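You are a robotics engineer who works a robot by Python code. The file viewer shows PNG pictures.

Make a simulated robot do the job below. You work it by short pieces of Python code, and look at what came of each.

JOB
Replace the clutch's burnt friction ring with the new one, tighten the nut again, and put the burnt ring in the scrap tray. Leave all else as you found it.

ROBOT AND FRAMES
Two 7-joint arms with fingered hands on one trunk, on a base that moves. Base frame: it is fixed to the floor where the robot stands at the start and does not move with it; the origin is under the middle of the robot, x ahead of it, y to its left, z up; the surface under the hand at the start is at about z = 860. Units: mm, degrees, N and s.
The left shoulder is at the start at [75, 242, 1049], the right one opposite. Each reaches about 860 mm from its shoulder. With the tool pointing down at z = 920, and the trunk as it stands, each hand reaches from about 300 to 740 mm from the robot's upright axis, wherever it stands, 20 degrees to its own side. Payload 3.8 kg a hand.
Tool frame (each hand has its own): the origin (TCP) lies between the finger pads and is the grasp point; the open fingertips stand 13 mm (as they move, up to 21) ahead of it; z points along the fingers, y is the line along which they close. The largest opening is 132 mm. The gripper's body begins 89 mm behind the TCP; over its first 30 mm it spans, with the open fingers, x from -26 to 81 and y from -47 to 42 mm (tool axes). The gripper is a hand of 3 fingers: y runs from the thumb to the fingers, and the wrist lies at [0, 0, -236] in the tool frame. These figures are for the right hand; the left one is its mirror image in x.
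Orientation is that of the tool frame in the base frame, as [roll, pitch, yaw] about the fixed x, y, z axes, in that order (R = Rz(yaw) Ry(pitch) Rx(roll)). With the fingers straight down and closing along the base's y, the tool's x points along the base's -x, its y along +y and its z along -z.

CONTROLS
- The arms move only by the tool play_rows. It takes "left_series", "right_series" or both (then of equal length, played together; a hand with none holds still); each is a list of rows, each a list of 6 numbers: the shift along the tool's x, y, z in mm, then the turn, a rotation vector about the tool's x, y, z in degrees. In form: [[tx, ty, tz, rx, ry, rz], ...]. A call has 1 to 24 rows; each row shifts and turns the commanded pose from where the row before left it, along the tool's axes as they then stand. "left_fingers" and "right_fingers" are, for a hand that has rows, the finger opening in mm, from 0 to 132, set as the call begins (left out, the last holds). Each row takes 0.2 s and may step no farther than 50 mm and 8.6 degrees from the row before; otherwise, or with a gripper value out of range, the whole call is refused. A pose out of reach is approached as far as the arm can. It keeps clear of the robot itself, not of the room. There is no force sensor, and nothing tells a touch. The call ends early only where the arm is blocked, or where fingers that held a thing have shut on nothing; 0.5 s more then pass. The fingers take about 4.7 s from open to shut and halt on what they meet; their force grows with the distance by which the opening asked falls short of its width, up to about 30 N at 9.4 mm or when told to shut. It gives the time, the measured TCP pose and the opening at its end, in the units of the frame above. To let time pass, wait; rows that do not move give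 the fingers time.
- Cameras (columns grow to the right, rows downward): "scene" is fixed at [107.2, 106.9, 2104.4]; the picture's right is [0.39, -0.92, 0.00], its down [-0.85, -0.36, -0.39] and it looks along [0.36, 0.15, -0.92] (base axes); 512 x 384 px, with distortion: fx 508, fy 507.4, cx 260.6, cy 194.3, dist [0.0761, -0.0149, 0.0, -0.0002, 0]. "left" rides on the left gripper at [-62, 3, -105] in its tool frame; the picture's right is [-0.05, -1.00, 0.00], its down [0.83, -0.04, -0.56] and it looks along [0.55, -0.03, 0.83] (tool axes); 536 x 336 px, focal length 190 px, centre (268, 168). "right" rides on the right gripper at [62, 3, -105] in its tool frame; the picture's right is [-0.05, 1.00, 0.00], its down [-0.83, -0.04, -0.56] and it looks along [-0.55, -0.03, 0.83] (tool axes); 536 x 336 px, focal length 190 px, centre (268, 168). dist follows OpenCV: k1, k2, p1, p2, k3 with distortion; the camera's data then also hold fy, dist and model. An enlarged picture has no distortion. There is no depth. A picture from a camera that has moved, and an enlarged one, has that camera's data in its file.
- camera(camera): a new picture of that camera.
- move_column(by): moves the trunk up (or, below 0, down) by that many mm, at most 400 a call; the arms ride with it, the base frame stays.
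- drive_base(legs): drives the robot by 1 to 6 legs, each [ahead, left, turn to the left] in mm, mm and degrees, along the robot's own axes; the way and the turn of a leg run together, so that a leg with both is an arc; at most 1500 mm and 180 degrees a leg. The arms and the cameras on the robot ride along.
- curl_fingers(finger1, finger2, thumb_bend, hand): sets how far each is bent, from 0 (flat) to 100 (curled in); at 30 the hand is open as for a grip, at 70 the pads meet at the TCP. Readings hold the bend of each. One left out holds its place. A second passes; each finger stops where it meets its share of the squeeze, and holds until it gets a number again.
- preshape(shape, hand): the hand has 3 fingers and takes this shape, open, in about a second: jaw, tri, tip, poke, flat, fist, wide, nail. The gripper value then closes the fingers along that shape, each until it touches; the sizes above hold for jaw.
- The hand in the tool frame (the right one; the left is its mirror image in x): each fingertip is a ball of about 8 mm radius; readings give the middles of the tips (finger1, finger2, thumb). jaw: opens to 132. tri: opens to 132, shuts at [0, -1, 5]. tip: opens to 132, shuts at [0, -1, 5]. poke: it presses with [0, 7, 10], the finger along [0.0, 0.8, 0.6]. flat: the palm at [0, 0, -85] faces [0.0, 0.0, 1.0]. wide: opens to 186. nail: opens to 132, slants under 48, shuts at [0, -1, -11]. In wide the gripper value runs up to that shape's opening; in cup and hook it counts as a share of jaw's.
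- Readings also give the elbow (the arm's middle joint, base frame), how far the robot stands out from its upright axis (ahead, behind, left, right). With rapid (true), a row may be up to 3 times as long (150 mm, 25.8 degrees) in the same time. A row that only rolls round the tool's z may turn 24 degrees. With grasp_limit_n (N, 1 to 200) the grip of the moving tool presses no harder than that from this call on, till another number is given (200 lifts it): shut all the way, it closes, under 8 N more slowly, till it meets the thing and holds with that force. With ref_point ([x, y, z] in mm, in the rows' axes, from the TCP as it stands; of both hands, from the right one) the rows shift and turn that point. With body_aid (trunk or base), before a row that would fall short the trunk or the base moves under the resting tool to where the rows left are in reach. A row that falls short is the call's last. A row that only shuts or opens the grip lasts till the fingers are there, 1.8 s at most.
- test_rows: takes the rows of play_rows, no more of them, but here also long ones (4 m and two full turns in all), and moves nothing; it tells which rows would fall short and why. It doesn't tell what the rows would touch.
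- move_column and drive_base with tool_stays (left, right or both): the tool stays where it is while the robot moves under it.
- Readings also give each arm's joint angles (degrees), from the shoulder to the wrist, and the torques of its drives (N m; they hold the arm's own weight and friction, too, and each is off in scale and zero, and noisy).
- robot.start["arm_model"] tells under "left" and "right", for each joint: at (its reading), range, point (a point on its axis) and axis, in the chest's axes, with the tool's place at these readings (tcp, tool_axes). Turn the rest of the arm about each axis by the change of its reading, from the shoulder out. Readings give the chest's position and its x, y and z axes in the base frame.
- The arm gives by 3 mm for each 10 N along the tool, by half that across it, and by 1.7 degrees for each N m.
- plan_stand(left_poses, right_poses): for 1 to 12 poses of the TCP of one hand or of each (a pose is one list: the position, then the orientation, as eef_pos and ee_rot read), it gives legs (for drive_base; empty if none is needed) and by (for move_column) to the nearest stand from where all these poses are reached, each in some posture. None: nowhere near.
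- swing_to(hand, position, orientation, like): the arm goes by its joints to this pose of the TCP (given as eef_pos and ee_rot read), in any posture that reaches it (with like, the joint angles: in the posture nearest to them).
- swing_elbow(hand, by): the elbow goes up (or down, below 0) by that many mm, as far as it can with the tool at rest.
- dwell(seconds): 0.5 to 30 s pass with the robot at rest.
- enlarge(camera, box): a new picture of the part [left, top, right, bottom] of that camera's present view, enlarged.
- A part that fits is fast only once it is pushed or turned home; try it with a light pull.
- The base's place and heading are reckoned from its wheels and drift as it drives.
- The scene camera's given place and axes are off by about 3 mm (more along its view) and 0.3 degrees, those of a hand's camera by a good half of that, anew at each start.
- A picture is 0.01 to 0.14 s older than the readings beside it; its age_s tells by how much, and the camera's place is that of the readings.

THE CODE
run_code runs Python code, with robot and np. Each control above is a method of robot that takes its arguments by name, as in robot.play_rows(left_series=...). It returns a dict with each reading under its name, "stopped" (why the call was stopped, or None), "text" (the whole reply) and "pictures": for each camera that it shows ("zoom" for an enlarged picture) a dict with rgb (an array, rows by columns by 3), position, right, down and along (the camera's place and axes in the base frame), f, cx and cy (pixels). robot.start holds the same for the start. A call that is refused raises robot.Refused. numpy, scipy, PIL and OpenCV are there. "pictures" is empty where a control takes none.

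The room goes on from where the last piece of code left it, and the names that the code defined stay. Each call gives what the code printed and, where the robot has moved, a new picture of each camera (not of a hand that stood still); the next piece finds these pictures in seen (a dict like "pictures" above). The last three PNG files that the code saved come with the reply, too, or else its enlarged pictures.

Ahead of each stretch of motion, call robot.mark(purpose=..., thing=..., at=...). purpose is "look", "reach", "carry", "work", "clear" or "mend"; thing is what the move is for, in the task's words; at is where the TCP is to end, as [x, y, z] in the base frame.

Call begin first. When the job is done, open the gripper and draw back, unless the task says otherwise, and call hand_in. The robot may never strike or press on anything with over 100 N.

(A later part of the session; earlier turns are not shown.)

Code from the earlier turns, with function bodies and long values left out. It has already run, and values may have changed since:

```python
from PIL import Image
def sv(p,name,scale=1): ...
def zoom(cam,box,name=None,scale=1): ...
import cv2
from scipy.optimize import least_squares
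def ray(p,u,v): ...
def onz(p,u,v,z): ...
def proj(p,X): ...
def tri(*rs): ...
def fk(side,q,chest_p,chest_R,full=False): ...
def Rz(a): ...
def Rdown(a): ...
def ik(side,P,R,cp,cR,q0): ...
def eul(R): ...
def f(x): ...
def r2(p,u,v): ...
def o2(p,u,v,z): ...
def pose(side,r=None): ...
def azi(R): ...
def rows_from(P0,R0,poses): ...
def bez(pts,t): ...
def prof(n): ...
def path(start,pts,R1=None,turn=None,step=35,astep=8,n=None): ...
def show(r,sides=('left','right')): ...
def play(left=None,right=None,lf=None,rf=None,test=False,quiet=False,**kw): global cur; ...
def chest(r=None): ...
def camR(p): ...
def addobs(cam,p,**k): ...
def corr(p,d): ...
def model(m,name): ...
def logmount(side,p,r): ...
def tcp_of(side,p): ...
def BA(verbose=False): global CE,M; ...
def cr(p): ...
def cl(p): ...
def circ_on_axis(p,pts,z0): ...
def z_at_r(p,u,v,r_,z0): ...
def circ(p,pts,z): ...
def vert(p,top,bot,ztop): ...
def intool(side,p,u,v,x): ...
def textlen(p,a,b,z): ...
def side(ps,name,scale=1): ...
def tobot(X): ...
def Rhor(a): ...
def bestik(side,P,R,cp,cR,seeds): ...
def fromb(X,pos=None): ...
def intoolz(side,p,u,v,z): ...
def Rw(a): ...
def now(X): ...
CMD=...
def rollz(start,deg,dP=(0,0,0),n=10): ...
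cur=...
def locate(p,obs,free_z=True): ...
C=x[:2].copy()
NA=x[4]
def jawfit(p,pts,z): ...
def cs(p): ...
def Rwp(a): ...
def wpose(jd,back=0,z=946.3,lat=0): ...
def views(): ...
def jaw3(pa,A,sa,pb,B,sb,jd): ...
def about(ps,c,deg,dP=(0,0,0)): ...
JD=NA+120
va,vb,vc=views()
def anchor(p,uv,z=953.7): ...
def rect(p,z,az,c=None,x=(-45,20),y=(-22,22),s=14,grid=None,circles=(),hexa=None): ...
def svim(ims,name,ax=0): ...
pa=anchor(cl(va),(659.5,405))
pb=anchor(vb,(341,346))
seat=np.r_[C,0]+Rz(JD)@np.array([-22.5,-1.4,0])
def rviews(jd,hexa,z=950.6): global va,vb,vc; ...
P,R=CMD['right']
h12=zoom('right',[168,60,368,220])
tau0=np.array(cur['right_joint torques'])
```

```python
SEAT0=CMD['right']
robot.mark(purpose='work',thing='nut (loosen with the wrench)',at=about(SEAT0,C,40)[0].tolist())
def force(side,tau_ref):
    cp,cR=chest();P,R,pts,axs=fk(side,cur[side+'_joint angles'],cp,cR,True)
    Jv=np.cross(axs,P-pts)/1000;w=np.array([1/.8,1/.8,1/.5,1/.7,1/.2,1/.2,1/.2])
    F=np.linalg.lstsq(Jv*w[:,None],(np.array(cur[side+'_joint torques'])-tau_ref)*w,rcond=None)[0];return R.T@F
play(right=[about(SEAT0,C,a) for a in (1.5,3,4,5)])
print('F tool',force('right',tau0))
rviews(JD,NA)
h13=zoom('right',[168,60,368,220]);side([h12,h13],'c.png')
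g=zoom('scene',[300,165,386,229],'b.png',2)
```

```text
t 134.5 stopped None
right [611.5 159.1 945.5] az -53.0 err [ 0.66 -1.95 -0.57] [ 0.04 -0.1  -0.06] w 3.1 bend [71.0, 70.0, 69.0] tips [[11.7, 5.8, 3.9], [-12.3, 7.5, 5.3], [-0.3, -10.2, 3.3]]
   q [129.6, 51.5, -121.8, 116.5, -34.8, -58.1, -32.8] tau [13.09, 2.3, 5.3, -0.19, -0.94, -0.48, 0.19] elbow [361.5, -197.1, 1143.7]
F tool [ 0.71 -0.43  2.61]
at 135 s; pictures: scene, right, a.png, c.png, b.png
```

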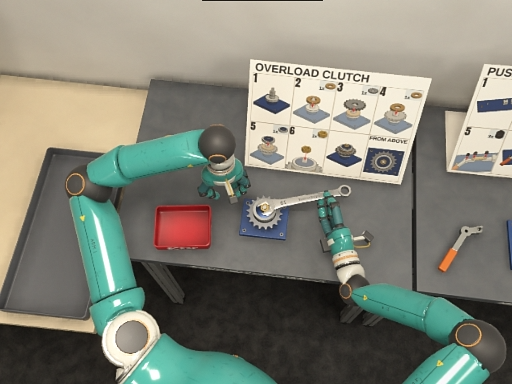

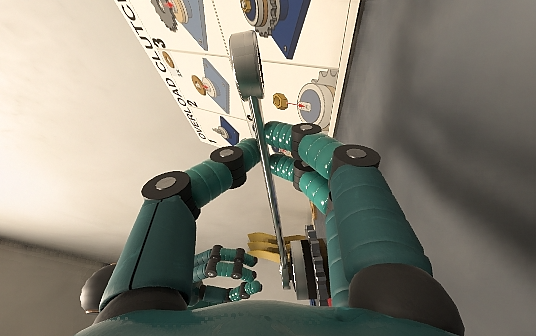

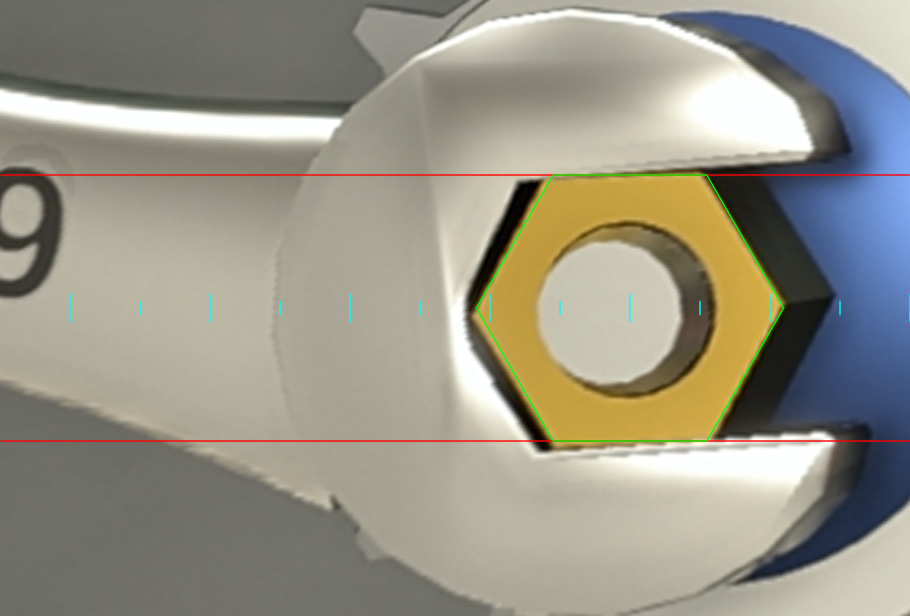

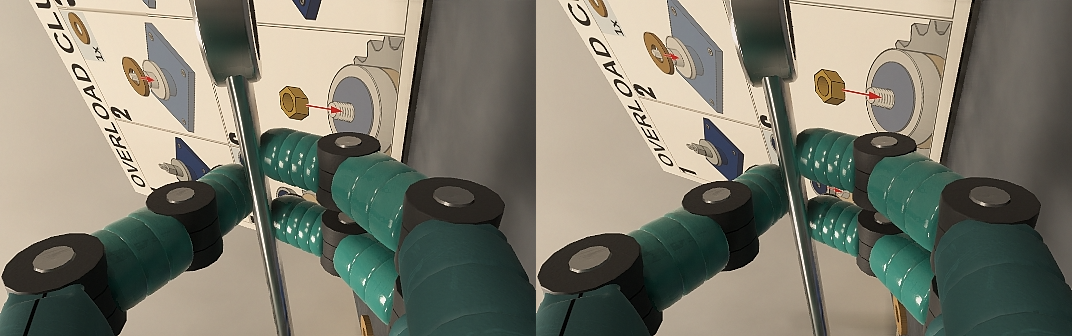

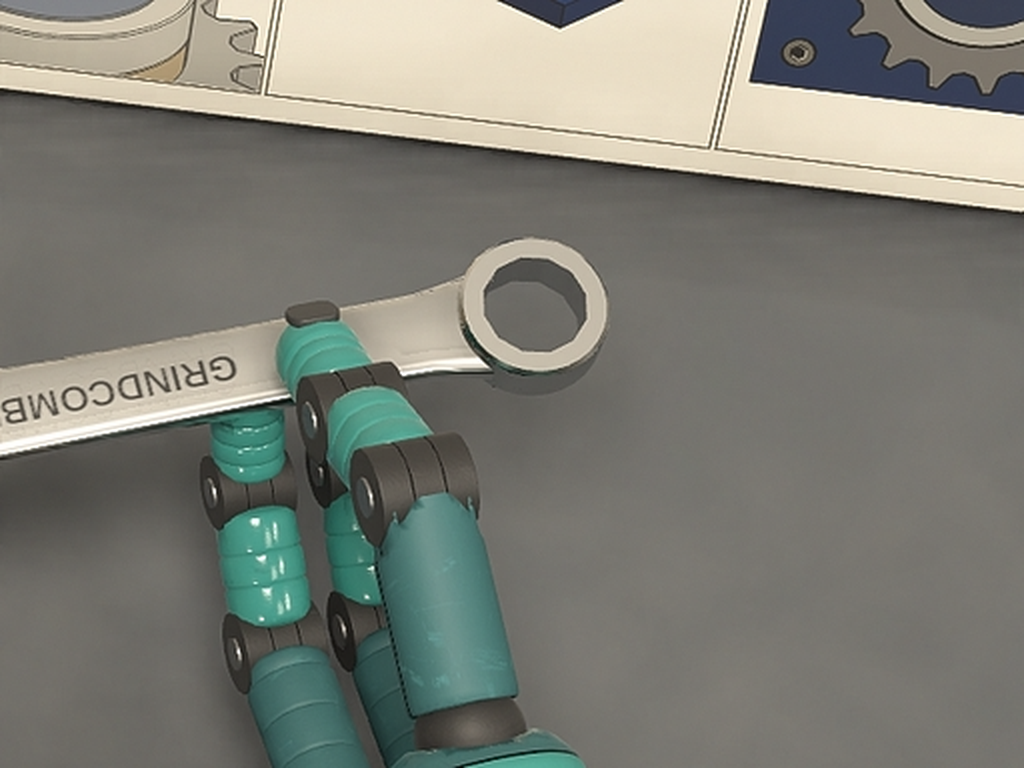

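```python
def nutangle(p,c=None,z=951.1,guess=0):
    im=rect(p,z,0,c,x=(-13,13),y=(-13,13),s=14).astype(float)
    m=((im[...,0]-im[...,2]>55)&(im[...,0]>125)).astype(float)
    Y,X=np.mgrid[:m.shape[0],:m.shape[1]];X=(X+.5)/14-13;Y=13-(Y+.5)/14
    cs_,_=cv2.findContours(m.astype(np.uint8),cv2.RETR_EXTERNAL,cv2.CHAIN_APPROX_NONE)
    k=max(cs_,key=cv2.contourArea)[:,0,:];Q=np.stack([(k[:,0]+.5)/14-13,13-(k[:,1]+.5)/14],1)
    def f(x):
        d=Q-x[:2];t=np.radians(x[2]+30+60*np.arange(6));return (d@np.stack([np.cos(t),np.sin(t)])).max(1)-x[3]
    s=min((least_squares(f,[0,0,a,9.5],loss='soft_l1',f_scale=.1) for a in (0,20,40)),key=lambda s:s.cost)
    x=s.x;x[2]=guess+(x[2]-guess+30)%60-30;return x
def NAng(guess): return nutangle(anchor(cl(va),(659.5,405)),guess=guess)
print(NAng(NA))
play(right=[about(SEAT0,C,a) for a in (6,7.5,9)])
print('F tool',force('right',tau0))
rviews(JD,NA);print(NAng(NA))
h13=zoom('right',[168,60,368,220]);side([h12,h13],'c.png')
g=zoom('scene',[300,160,386,224],'b.png',2)
```

```text
[-0.    0.15 19.19  9.6 ]
t 135.5 stopped None
right [619.3 165.  945.5] az -49.1 err [ 0.   -2.38 -0.57] [ 0.03 -0.23 -0.17] w 3.1 bend [71.0, 70.0, 69.0] tips [[11.7, 5.8, 3.9], [-12.3, 7.5, 5.3], [-0.3, -10.2, 3.3]]
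   q [128.7, 52.1, -121.1, 112.8, -40.7, -52.5, -28.3] tau [13.07, 2.08, 5.47, 0.11, -0.63, -0.63, 0.19] elbow [362.0, -201.1, 1141.5]
F tool [ 1.41 -0.42  3.09]
[ 0.05  0.03 22.85  9.62]
at 136 s; pictures: scene, right, a.png, c.png, b.png
```

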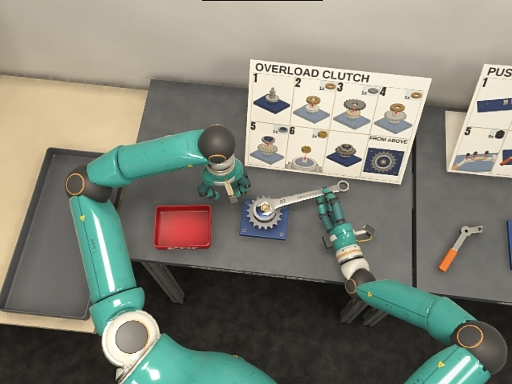

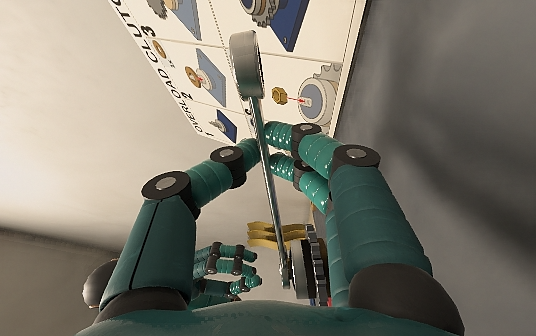

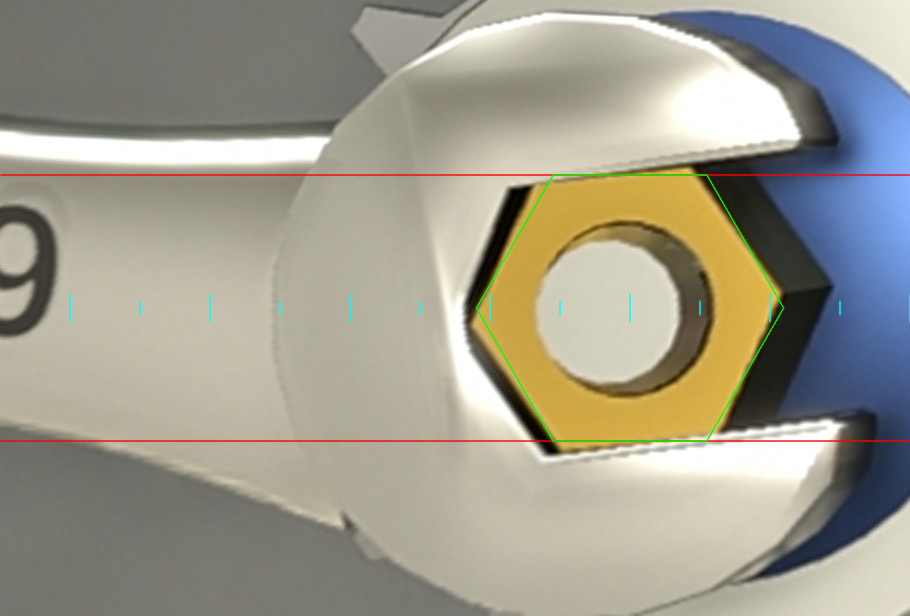

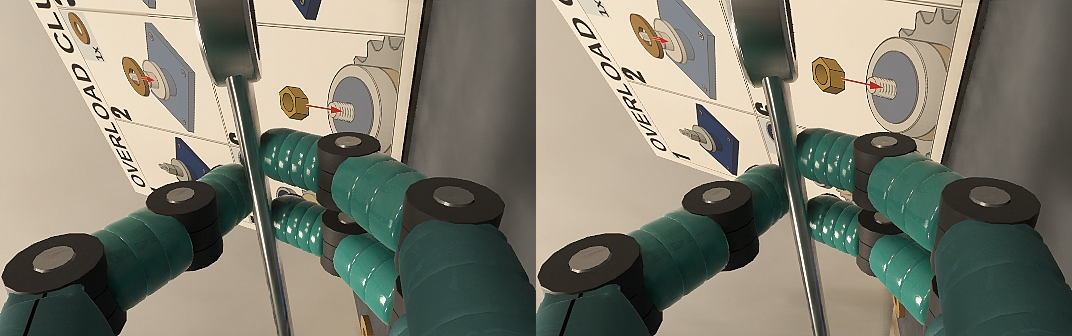

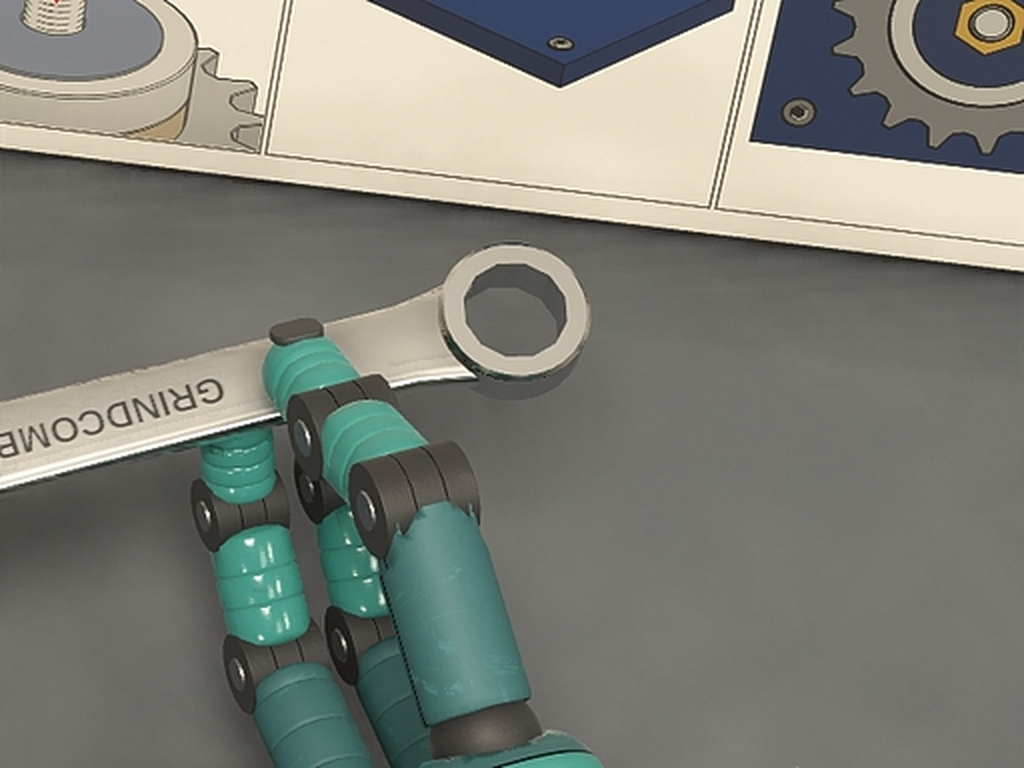

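```python
play(right=[about(SEAT0,C,a,[0,0,a/360*1.75]) for a in (12,16,21,26,31,34.5,36,34.8)])
print('F tool',force('right',tau0))
rviews(JD+34,NA+33);x=NAng(NA+33);print(x)
```

```text
t 137.6 stopped None
right [663.  220.  943.8] az -23.3 err [ 1.85 -0.43 -2.44] [-0.19  0.05 -0.13] w 3.1 bend [71.0, 70.0, 69.0] tips [[11.7, 5.8, 3.9], [-12.3, 7.5, 5.3], [-0.3, -10.2, 3.3]]
   q [124.3, 42.9, -118.7, 79.6, -99.4, -40.3, 30.4] tau [15.37, 2.6, 5.35, 0.2, -0.14, -1.12, 0.09] elbow [383.0, -159.2, 1112.1]
F tool [ 1.39 -3.72 -0.48]
[-0.06  0.13 49.51  9.6 ]
at 138 s; pictures: scene, right, c.png, a.png, b.png
```

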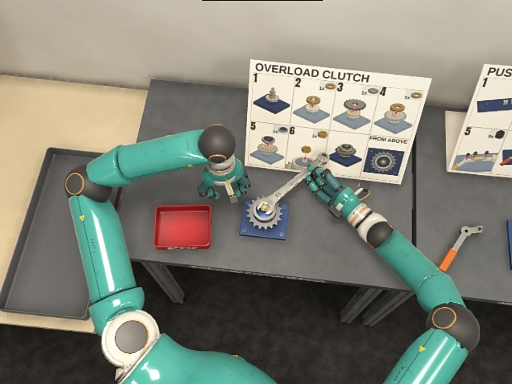

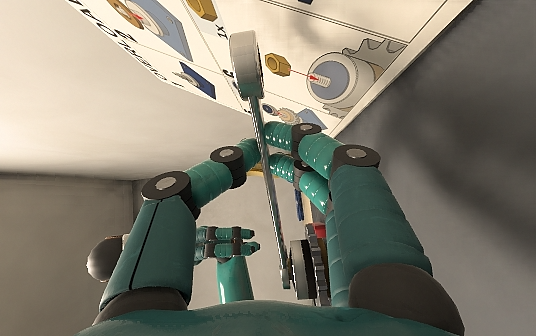

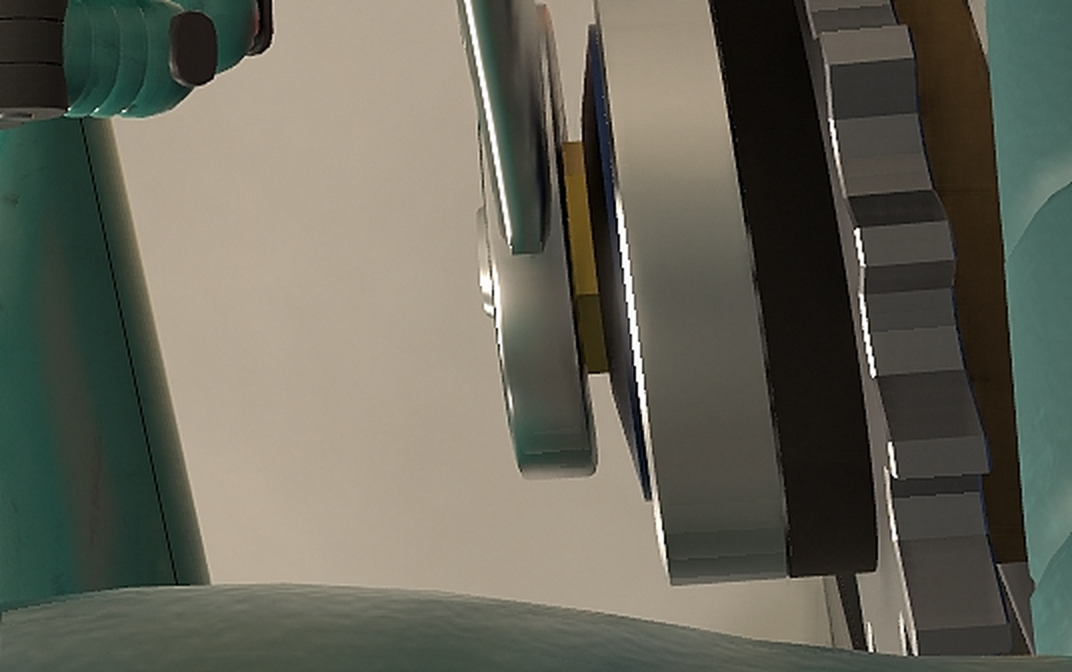

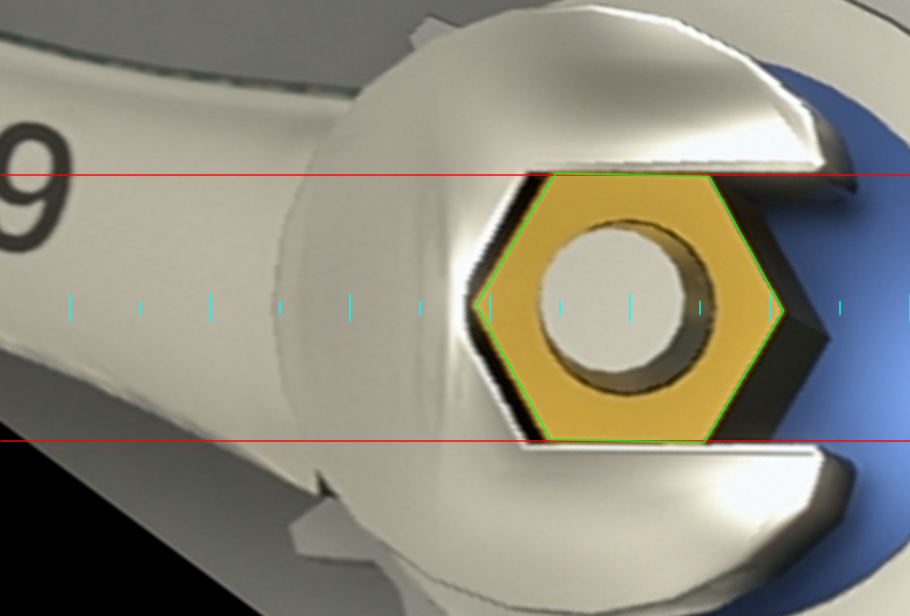

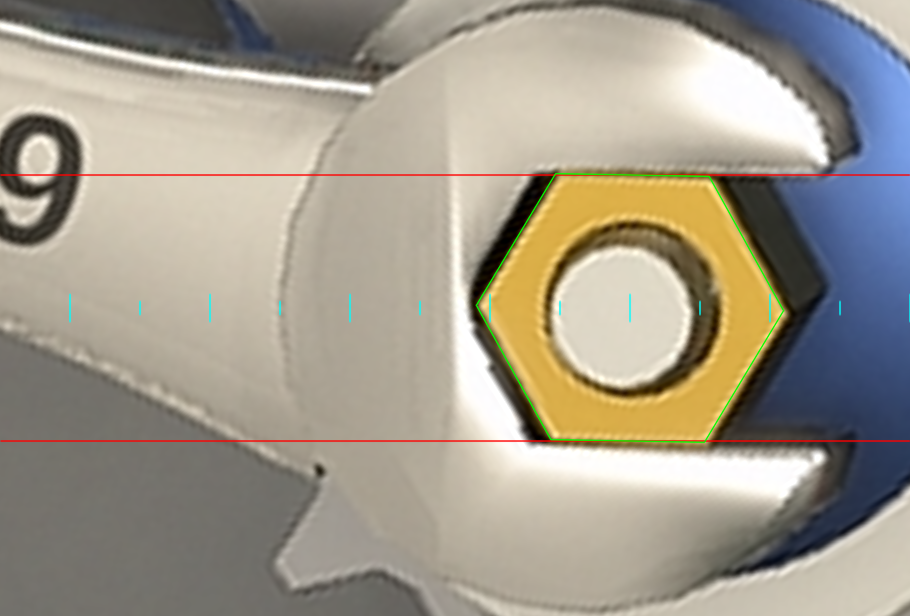

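```python
NA1=x[2]
PARK=(np.array([605,62,965.]),Rwp(135))
robot.mark(purpose='clear',thing='wrench (off the nut, held aside)',at=PARK[0].tolist())
P,R=CMD['right']
pr=[(P+[0,0,z],R) for z in (3,8,14)]
pr+=path(pr[-1],[P+[2,-5,24],[655,120,965],PARK[0]],PARK[1],step=28)
t=play(right=pr,test=True)
play(right=pr)
def npose(az,z,off=(0,1.8)):
    R=Rdown(az);return np.r_[C,z]-R@np.array([off[0],off[1],0]),R
robot.mark(purpose='reach',thing='nut',at=npose(NA1,953)[0].tolist())
P,R=npose(NA1,972)
play(path(CMD['left'],[P+[0,10,25],P],R,step=25),lf=26)
def lviews(z,circ=(4.7,),hexa=None,span=32):
    global va,vb,vc
    va=zoom('left',[168,75,368,200],'a.png',2);vc=zoom('right',[238,205,328,268],'c.png',2)
    P,R=tcp_of('left',va);print('tcp cam',P,'err',P-CMD['left'][0])
    svim([rect(cl(va),z,azi(R),c=P,x=(-span,span),y=(-span,span),s=11*32/span,circles=circ,grid=[0])],'b.png')
lviews(951.3)
P,R=tcp_of('left',va);xx=nutangle(cl(va),guess=NA1);print(xx,R.T@(np.r_[C+xx[:2],951.3]-P))
```

```text
every row is in reach
right fingertips at the last pose, as now bent (base frame): [[616.0, 56.0, 957.0], [600.0, 74.0, 957.0], [608.0, 63.0, 974.0]]
t 140.2 stopped None
right [607.   60.8 964.1] az -44.7 err [ 2.  -1.2 -0.9] [-0.09  0.19  0.32] w 2.8 bend [71.0, 70.0, 69.0] tips [[12.0, 5.7, 5.1], [-13.0, 8.5, 4.6], [0.8, -9.4, 2.9]]
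   q [125.0, 72.5, -119.8, 115.2, -67.2, -38.8, -11.5] tau [11.3, 1.58, 5.47, -0.83, -0.23, -0.88, 0.17] elbow [292.1, -297.4, 1142.9]
t 141.8 stopped None
left [523.1 287.  972.2] az 49.9 err [0.05 0.56 0.2 ] [0.13 0.15 0.39] w 26.4 bend [62.0, 62.0, 62.0] tips [[-12.2, 20.3, 4.1], [12.0, 21.1, 4.8], [0.1, -22.0, 3.7]]
   q [116.5, 64.5, -60.8, 100.8, -77.3, 104.8, -149.2] tau [10.27, 6.38, 6.46, -0.74, 0.07, -0.02, -0.1] elbow [404.3, 549.2, 1127.3]
tcp cam [523.48 287.37 971.21] err [ 0.43  0.93 -0.79]
[ 0.2   1.18 49.79  9.52] [ 0.01  1.55 19.9 ]
at 142 s; pictures: scene, right, left, a.png, c.png, b.png
```

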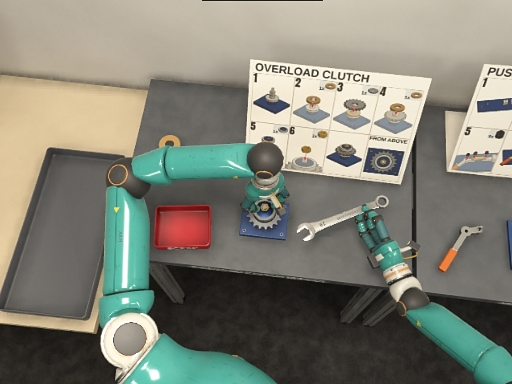

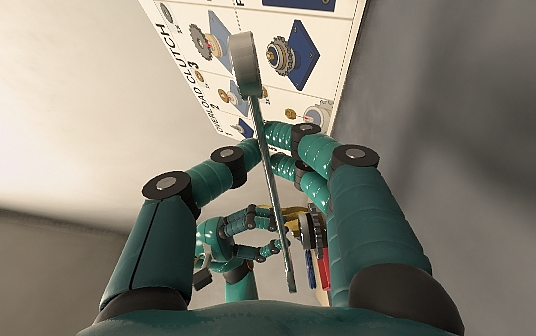

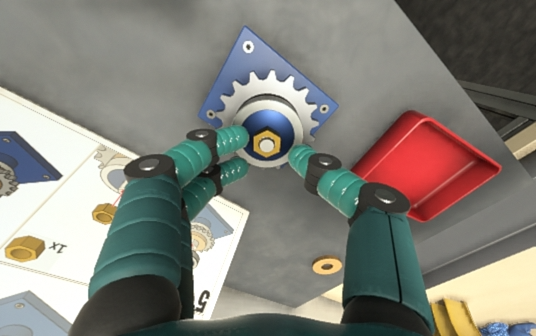

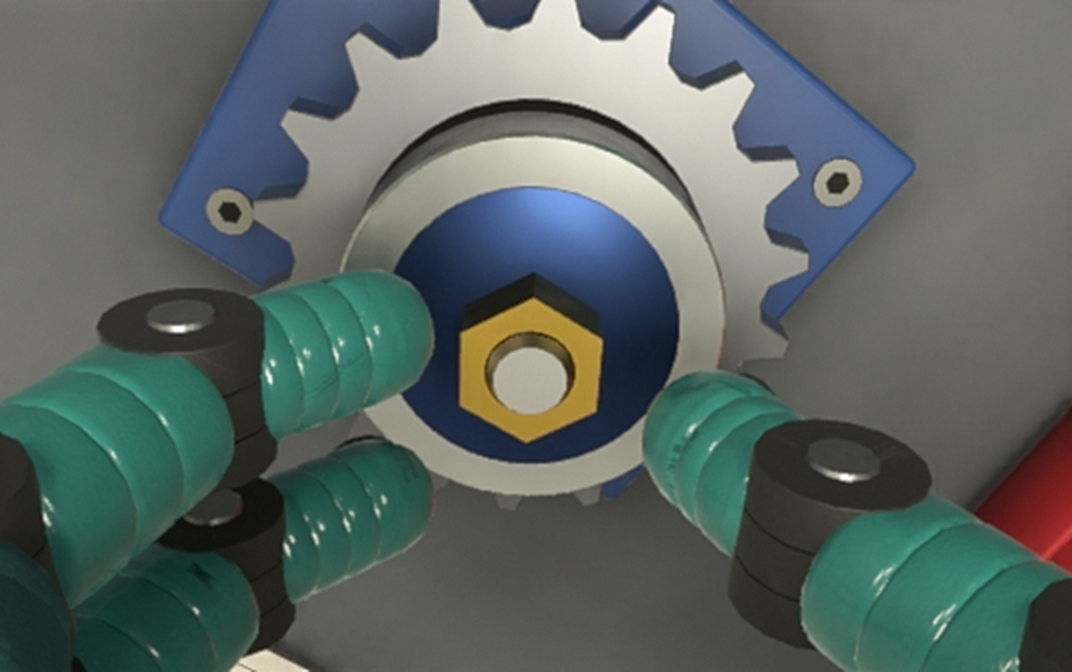

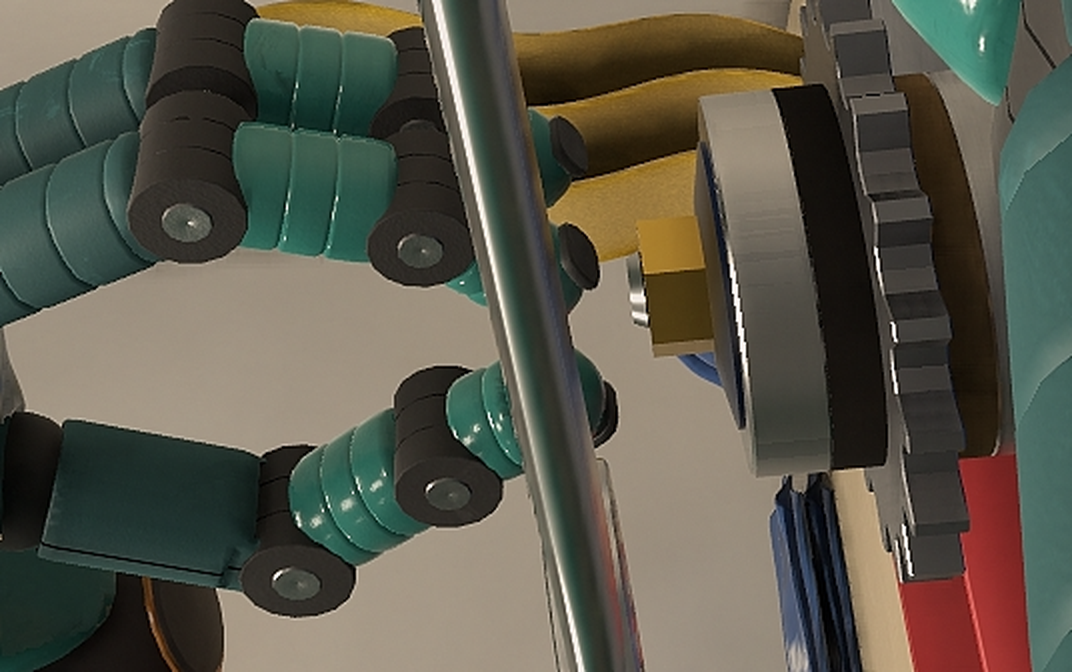

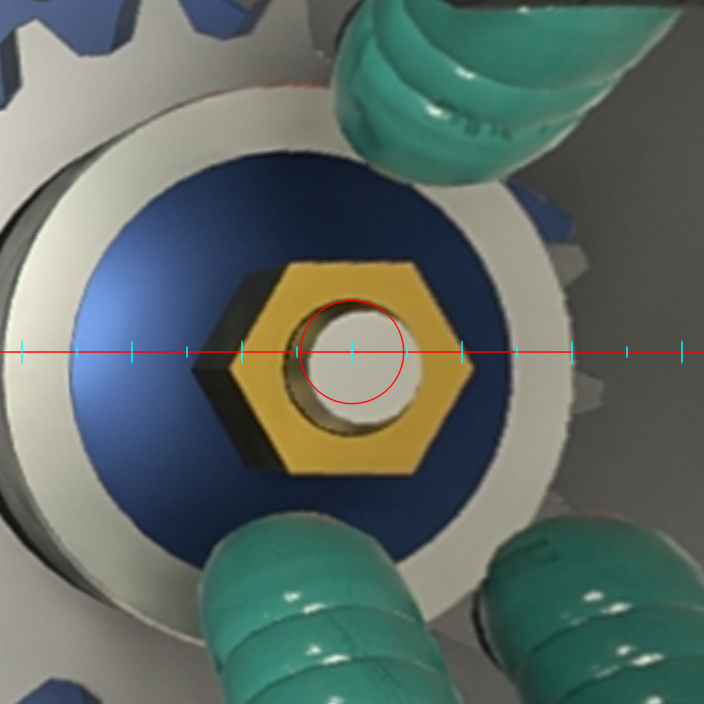

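```python
play(path(CMD['left'],[npose(NA1,954)[0]],n=3),quiet=True)
play([CMD['left']],lf=0,grasp_limit_n=14)
def nutinhand(z,p=None):
    p=p or va;P,R=tcp_of('left',p);xx=nutangle(cl(p),c=P,z=z,guess=azi(R));return R.T@np.r_[xx[:2],z-P[2]],round(xx[2]-azi(R),1),round(xx[3],2)
lviews(951.3);print(nutinhand(951.3));v0=(va,vc)
robot.mark(purpose='work',thing='nut (unscrew)',at=npose(NA1+300,955.5)[0].tolist())
def spin(a0,a1,z0,z1,step=23.5):
    n=1
    while np.diff(np.r_[0,prof(n)]).max()*abs(a1-a0)>step:n+=1
    return [npose(a0+(a1-a0)*s,z0+(z1-z0)*s) for s in prof(n)]
pl=spin(NA1,NA1+300,954,955.5);print(np.array(rows_from(*CMD['left'],pl))[:4])
t=play(pl,test=True)
```

```text
t 144.1 stopped None
left [523.2 286.4 954.6] az 49.8 err [ 0.15 -0.04  0.6 ] [ 0.08 -0.06  0.29] w 15.4 bend [65.0, 65.0, 66.0] tips [[-11.6, 16.5, 4.8], [12.0, 17.0, 5.1], [0.8, -15.2, 3.4]]
   q [114.5, 64.8, -61.1, 102.5, -78.7, 102.9, -148.8] tau [9.94, 6.65, 6.43, -0.4, 0.17, 0.14, -0.08] elbow [401.9, 551.3, 1116.6]
tcp cam [523.93 287.57 954.36] err [0.88 1.13 0.36]
(array([0.9 , 1.82, 3.06]), np.float64(-0.4), np.float64(9.48))
[[ -0.25   0.02  -0.04   0.     0.    -7.84]
 [ -0.59   0.1   -0.1    0.     0.   -19.03]
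 [ -0.69   0.14  -0.11   0.     0.   -22.39]
 [ -0.69   0.14  -0.11   0.     0.   -22.39]]
every row is in reach
left fingertips at the last pose, as now bent (base frame): [[510.0, 274.0, 950.0], [533.0, 269.0, 950.0], [527.0, 303.0, 952.0]]
at 144 s; pictures: scene, left, a.png, c.png, b.png
```

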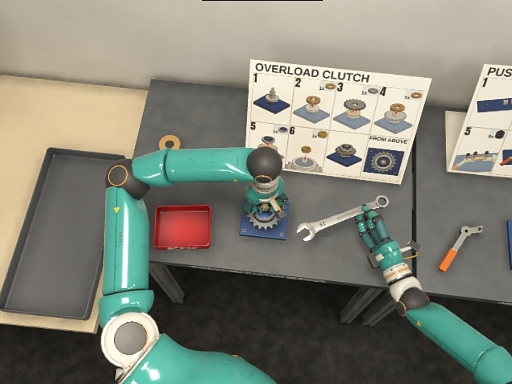

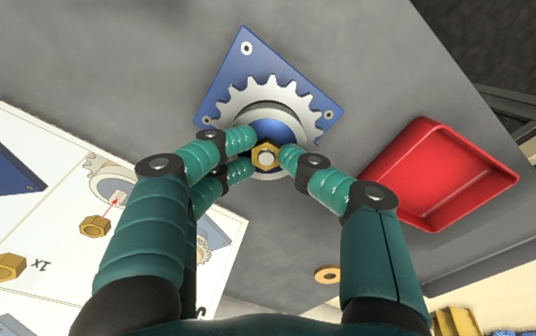

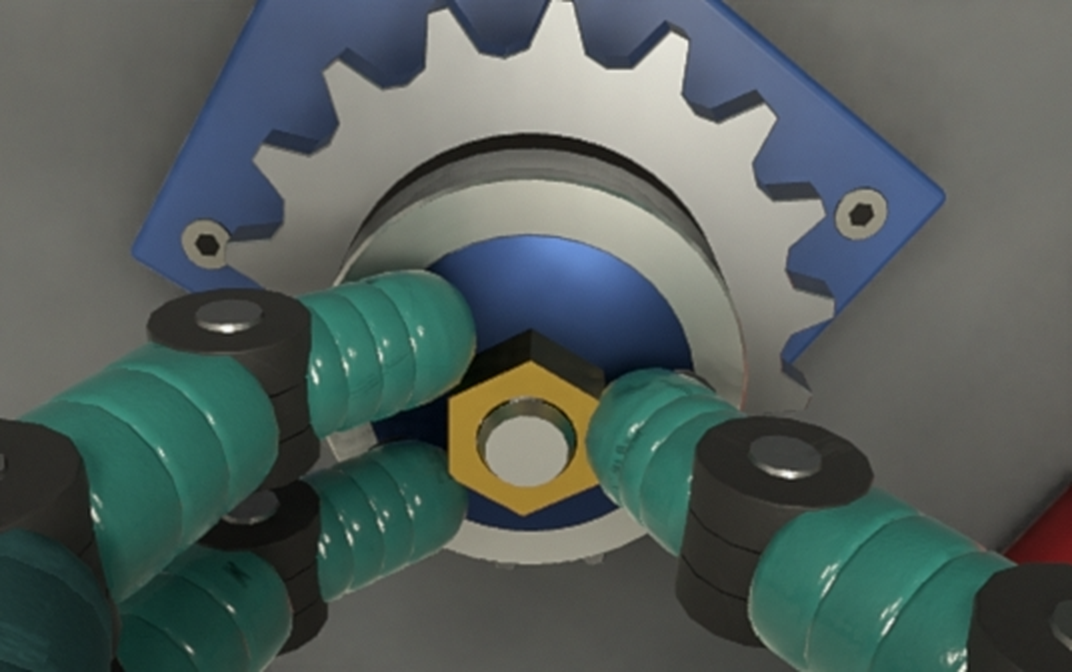

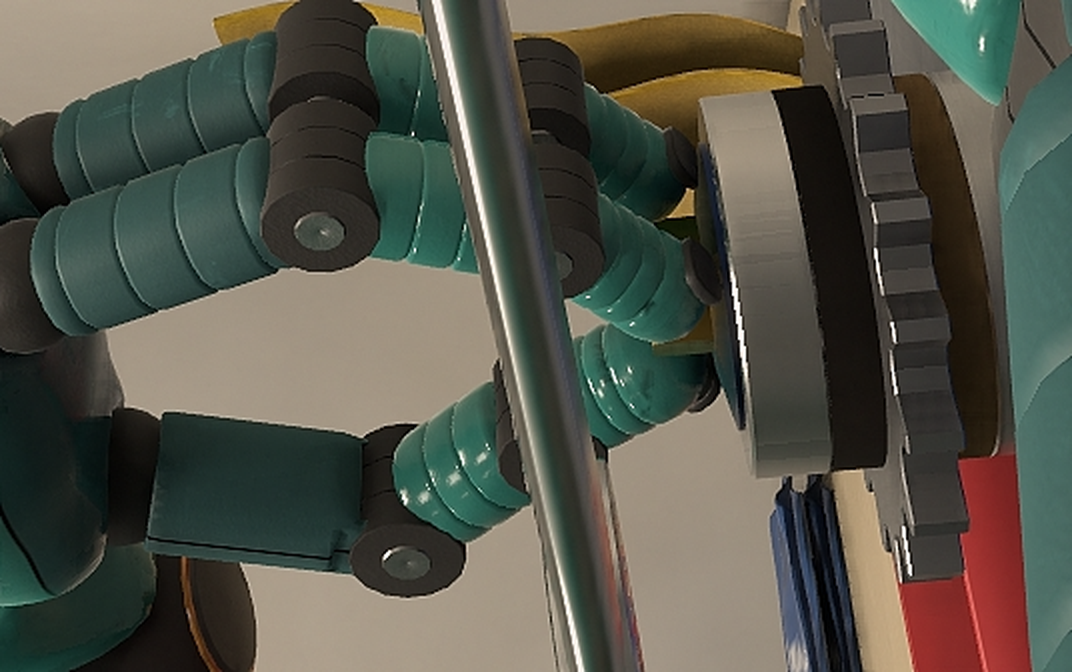

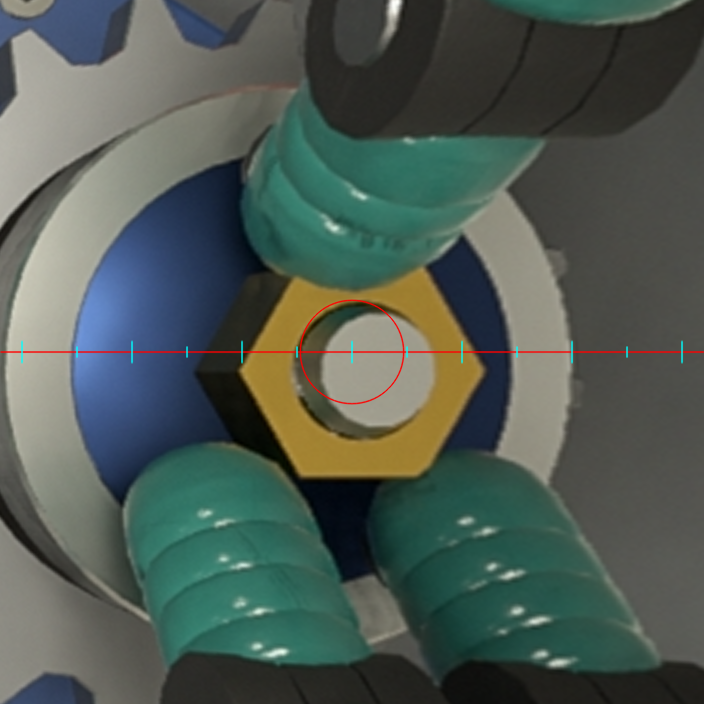

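```python
try:
    play(pl)
    lviews(952.7);print(nutinhand(952.7))
except robot.Refused as e: print(e)
```

```text
t 147.6 stopped None
left [523.4 290.3 954.9] az -10.3 err [-1.35  3.26 -0.6 ] [0.35 0.24 0.19] w 15.4 bend [70.0, 64.0, 66.0] tips [[-12.5, 9.7, 2.4], [12.0, 17.0, 5.1], [-0.3, -12.8, 2.9]]
   q [130.7, 68.4, -84.4, 102.4, -70.5, 90.8, 147.4] tau [10.35, 2.86, 6.56, -2.1, -0.51, -0.63, 0.05] elbow [384.5, 551.2, 1178.8]
tcp cam [523.9  289.21 954.33] err [-0.85  2.17 -1.17]
(array([2.32, 2.89, 1.6 ]), np.float64(6.4), np.float64(8.81))
at 148 s; pictures: scene, left, a.png, c.png, b.png
```

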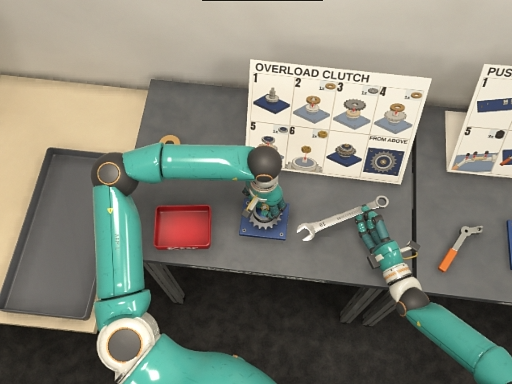

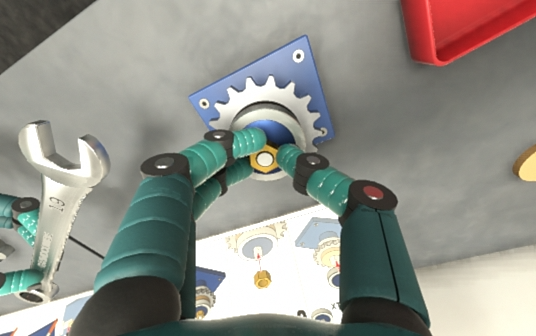

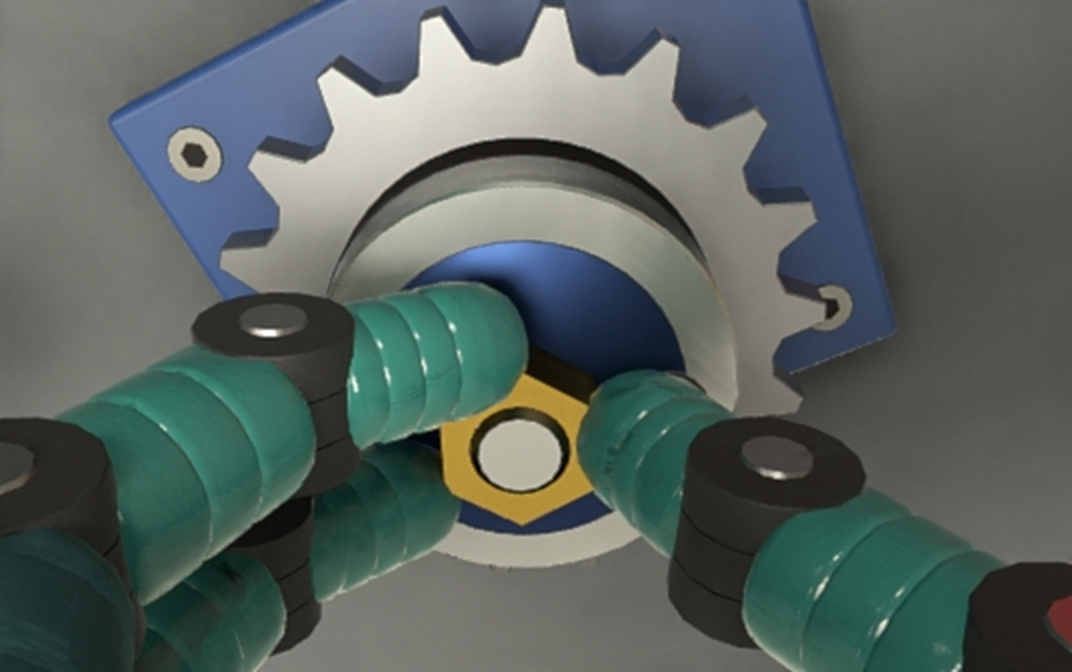

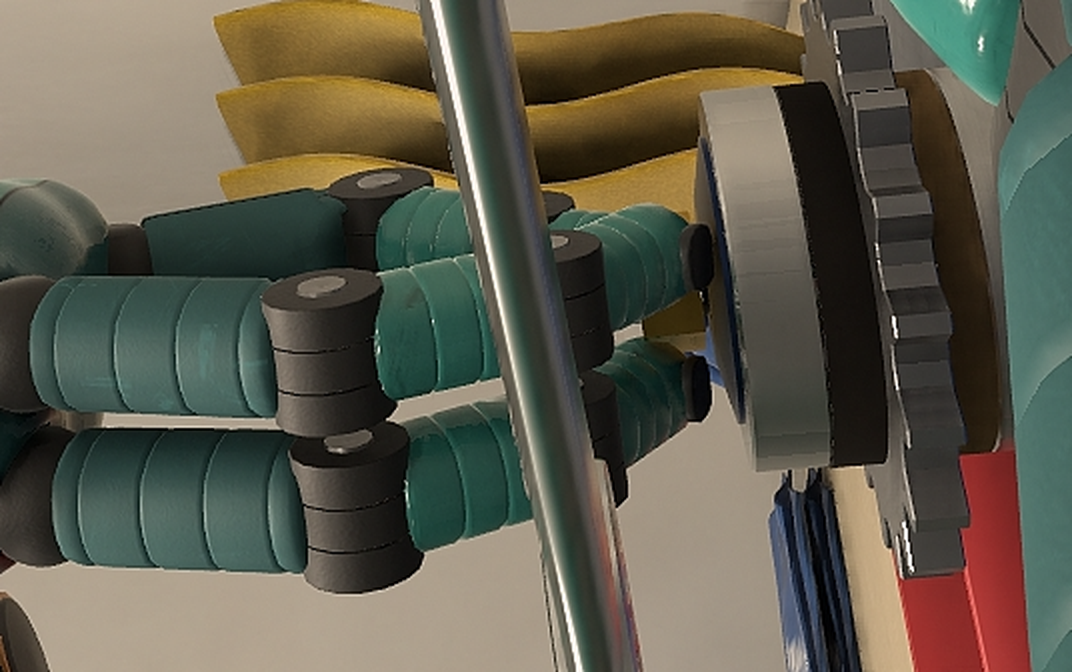

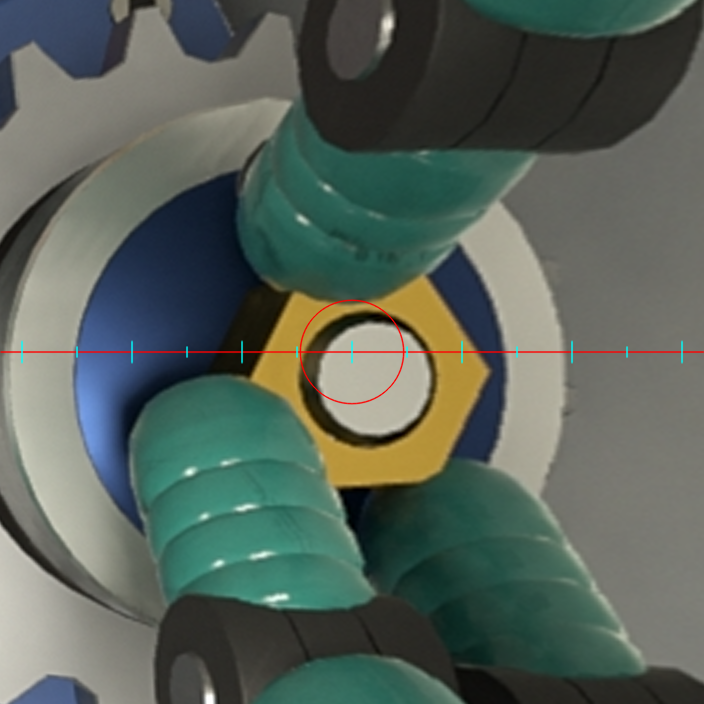

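```python
CL=np.array([524.4,286.2])
def npose(az,z,off=(0,1.8)):
    R=Rdown(az);return np.r_[CL,z]-R@np.array([off[0],off[1],0]),R
TURN=NA1+300-NA   # degrees unscrewed so far
def ntop(t): return 951.1+t/360*1.75
LOG=[]
def snap():
    a=zoom('left',[218,125,318,188]);c=zoom('right',[258,205,348,268]);LOG.append((a,c));return a,c
def sheet(name='a.png',n=4):
    svim([np.concatenate([a['rgb'],c['rgb']],1).astype(np.uint8) for a,c in LOG[-n:]],name)
def unscrew(extra=0.5):
    global TURN
    z0=max(954.2,ntop(TURN)-0.3)
    play([CMD['left']]+spin(NA1+300,NA1,CMD['left'][0][2],z0),lf=26,quiet=True)
    a,c=snap();o=nutinhand(ntop(TURN),a);print('before',o,'top',round(ntop(TURN),2))
    if cur['stopped'] or abs(o[1])>12 or np.abs(o[0][:2]-[0,1.8]).max()>2.2: print('check');return False
    play([CMD['left']],lf=0,quiet=True);print('w',cur['left_width'])
    play(spin(NA1,NA1+300,z0,z0+1.46+extra),quiet=True);TURN+=300
    a,c=snap();print('after',nutinhand(ntop(TURN),a),cur['left_fingertips'],pose('left')[0]-CMD['left'][0],cur['left_joint torques'],cur['left_joint angles'])
    return not cur['stopped']
ok=unscrew() and unscrew()
sheet()
```

```text
before (array([-0.11,  2.09,  0.69]), np.float64(4.0), np.float64(9.52)) top 952.72
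w 14.2
after (array([ 1.56,  2.74, -0.15]), np.float64(6.7), np.float64(9.1)) [[-11.5, 10.3, 3.1], [11.6, 17.0, 5.0], [0.4, -13.4, 3.4]] [-1.13  2.33 -1.96] [10.51, 3.51, 5.89, -2.48, -0.51, -0.29, 0.07] [130.0, 68.5, -83.5, 102.5, -70.8, 91.1, 147.5]
before (array([ 0.88,  1.57, -1.  ]), np.float64(6.6), np.float64(9.56)) top 954.18
w 15.2
after (array([3.94, 2.64, 0.52]), np.float64(7.6), np.float64(9.48)) [[-11.9, 7.8, 2.9], [12.5, 16.1, 5.9], [0.0, -13.4, 2.2]] [-2.73  2.23 -0.06] [10.69, 3.52, 6.87, -2.39, -0.8, -1.03, 0.06] [129.1, 68.3, -82.3, 102.4, -71.0, 91.9, 147.5]
at 166 s; pictures: scene, left, a.png
```

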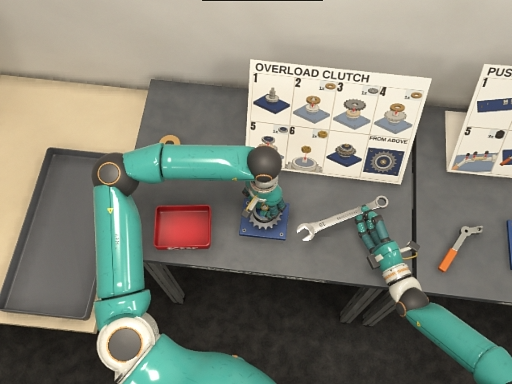

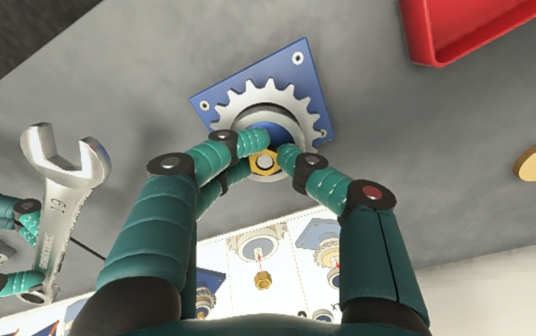

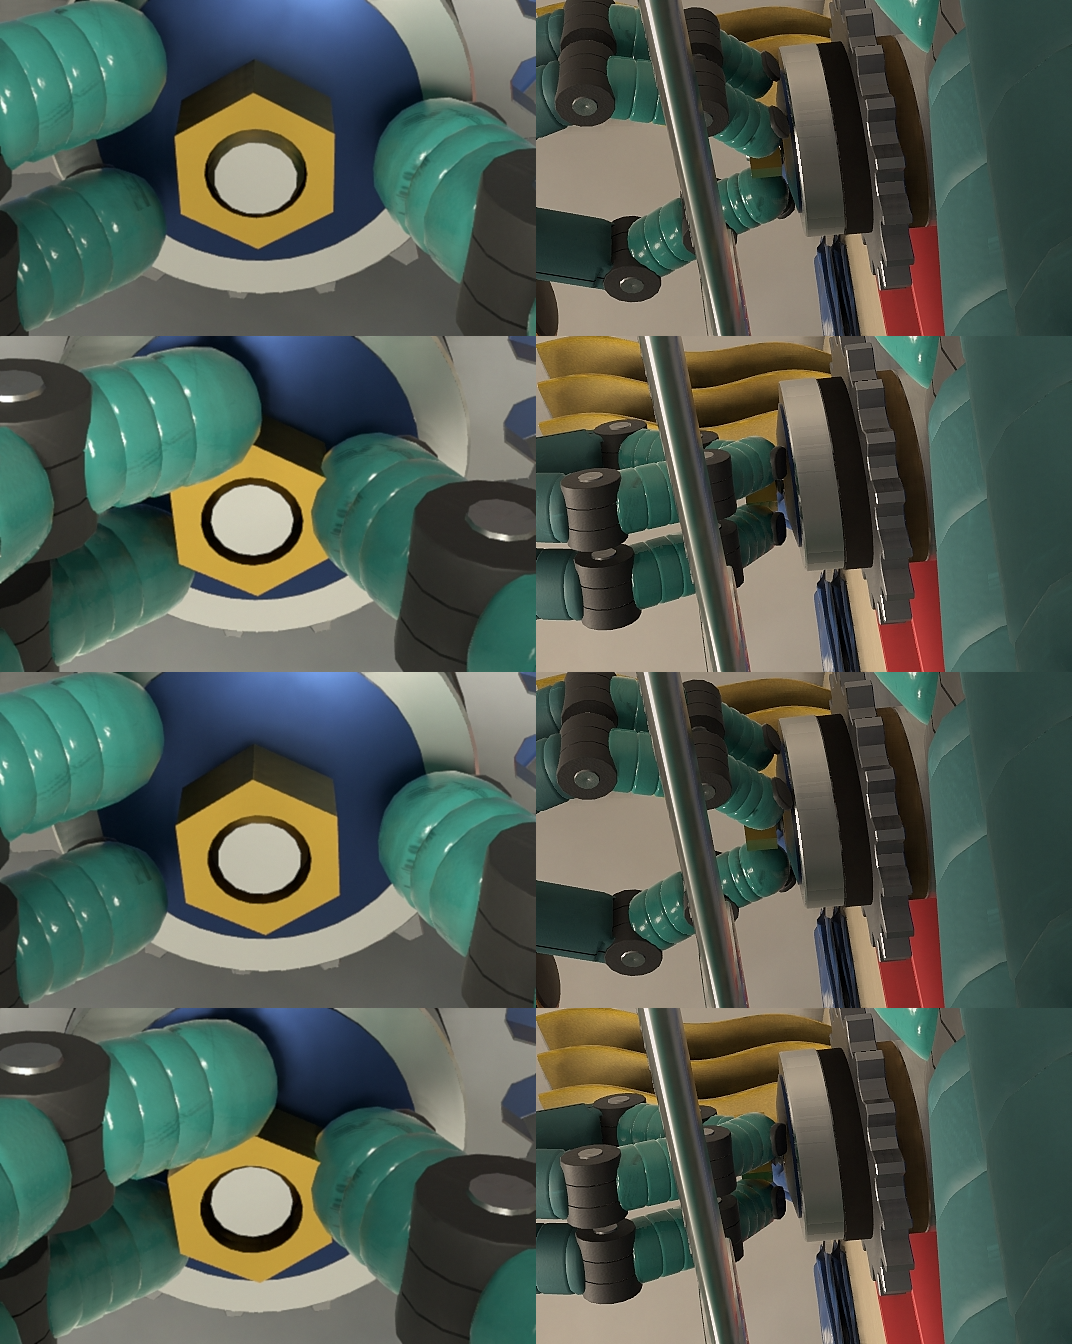

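```python
AZ=NA1+300   # present hand azimuth (unwrapped)
LEAD=7.0
def unscrew(extra=0.5,w=13):
    global TURN,AZ,LEAD
    z0=max(954.2,ntop(TURN)-0.3);a0=AZ-300+LEAD;TURN+=LEAD
    play([CMD['left']]+spin(AZ,a0,CMD['left'][0][2],z0),lf=26,quiet=True);AZ=a0
    a,c=snap();o=nutinhand(ntop(TURN),a);print('before',o,'top',round(ntop(TURN),2));LEAD=0
    if cur['stopped'] or abs(o[1])>12 or np.abs(o[0][:2]-[0,1.8]).max()>2.2: print('check');return False
    play([CMD['left']],lf=w,quiet=True,grasp_limit_n=200);print('w',cur['left_width'],cur['left_fingertips'])
    play(spin(a0,a0+300,z0,z0+1.46+extra),quiet=True);TURN+=300;AZ=a0+300
    a,c=snap();o=nutinhand(ntop(TURN),a);LEAD=float(o[1]);print('after',o,cur['left_fingertips'],pose('left')[0]-CMD['left'][0],cur['left_joint torques'],cur['left_joint angles'])
    return not cur['stopped']
ok=unscrew()
sheet(n=2)
```

```text
before (array([ 1.05,  1.45, -1.82]), np.float64(1.3), np.float64(9.59)) top 955.67
w 15.8 [[-11.4, 15.4, 4.9], [12.9, 16.4, 5.3], [-0.5, -14.8, 3.0]]
after (array([ 0.52,  1.93, -2.49]), np.float64(1.2), np.float64(9.52)) [[-12.1, 11.5, 4.6], [12.4, 17.0, 5.8], [-0.5, -14.8, 3.0]] [-0.81  1.   -1.79] [10.45, 2.7, 6.29, -2.09, -0.18, -0.31, 0.01] [130.1, 68.4, -83.4, 102.4, -70.7, 91.1, 154.6]
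at 175 s; pictures: scene, left, a.png
```

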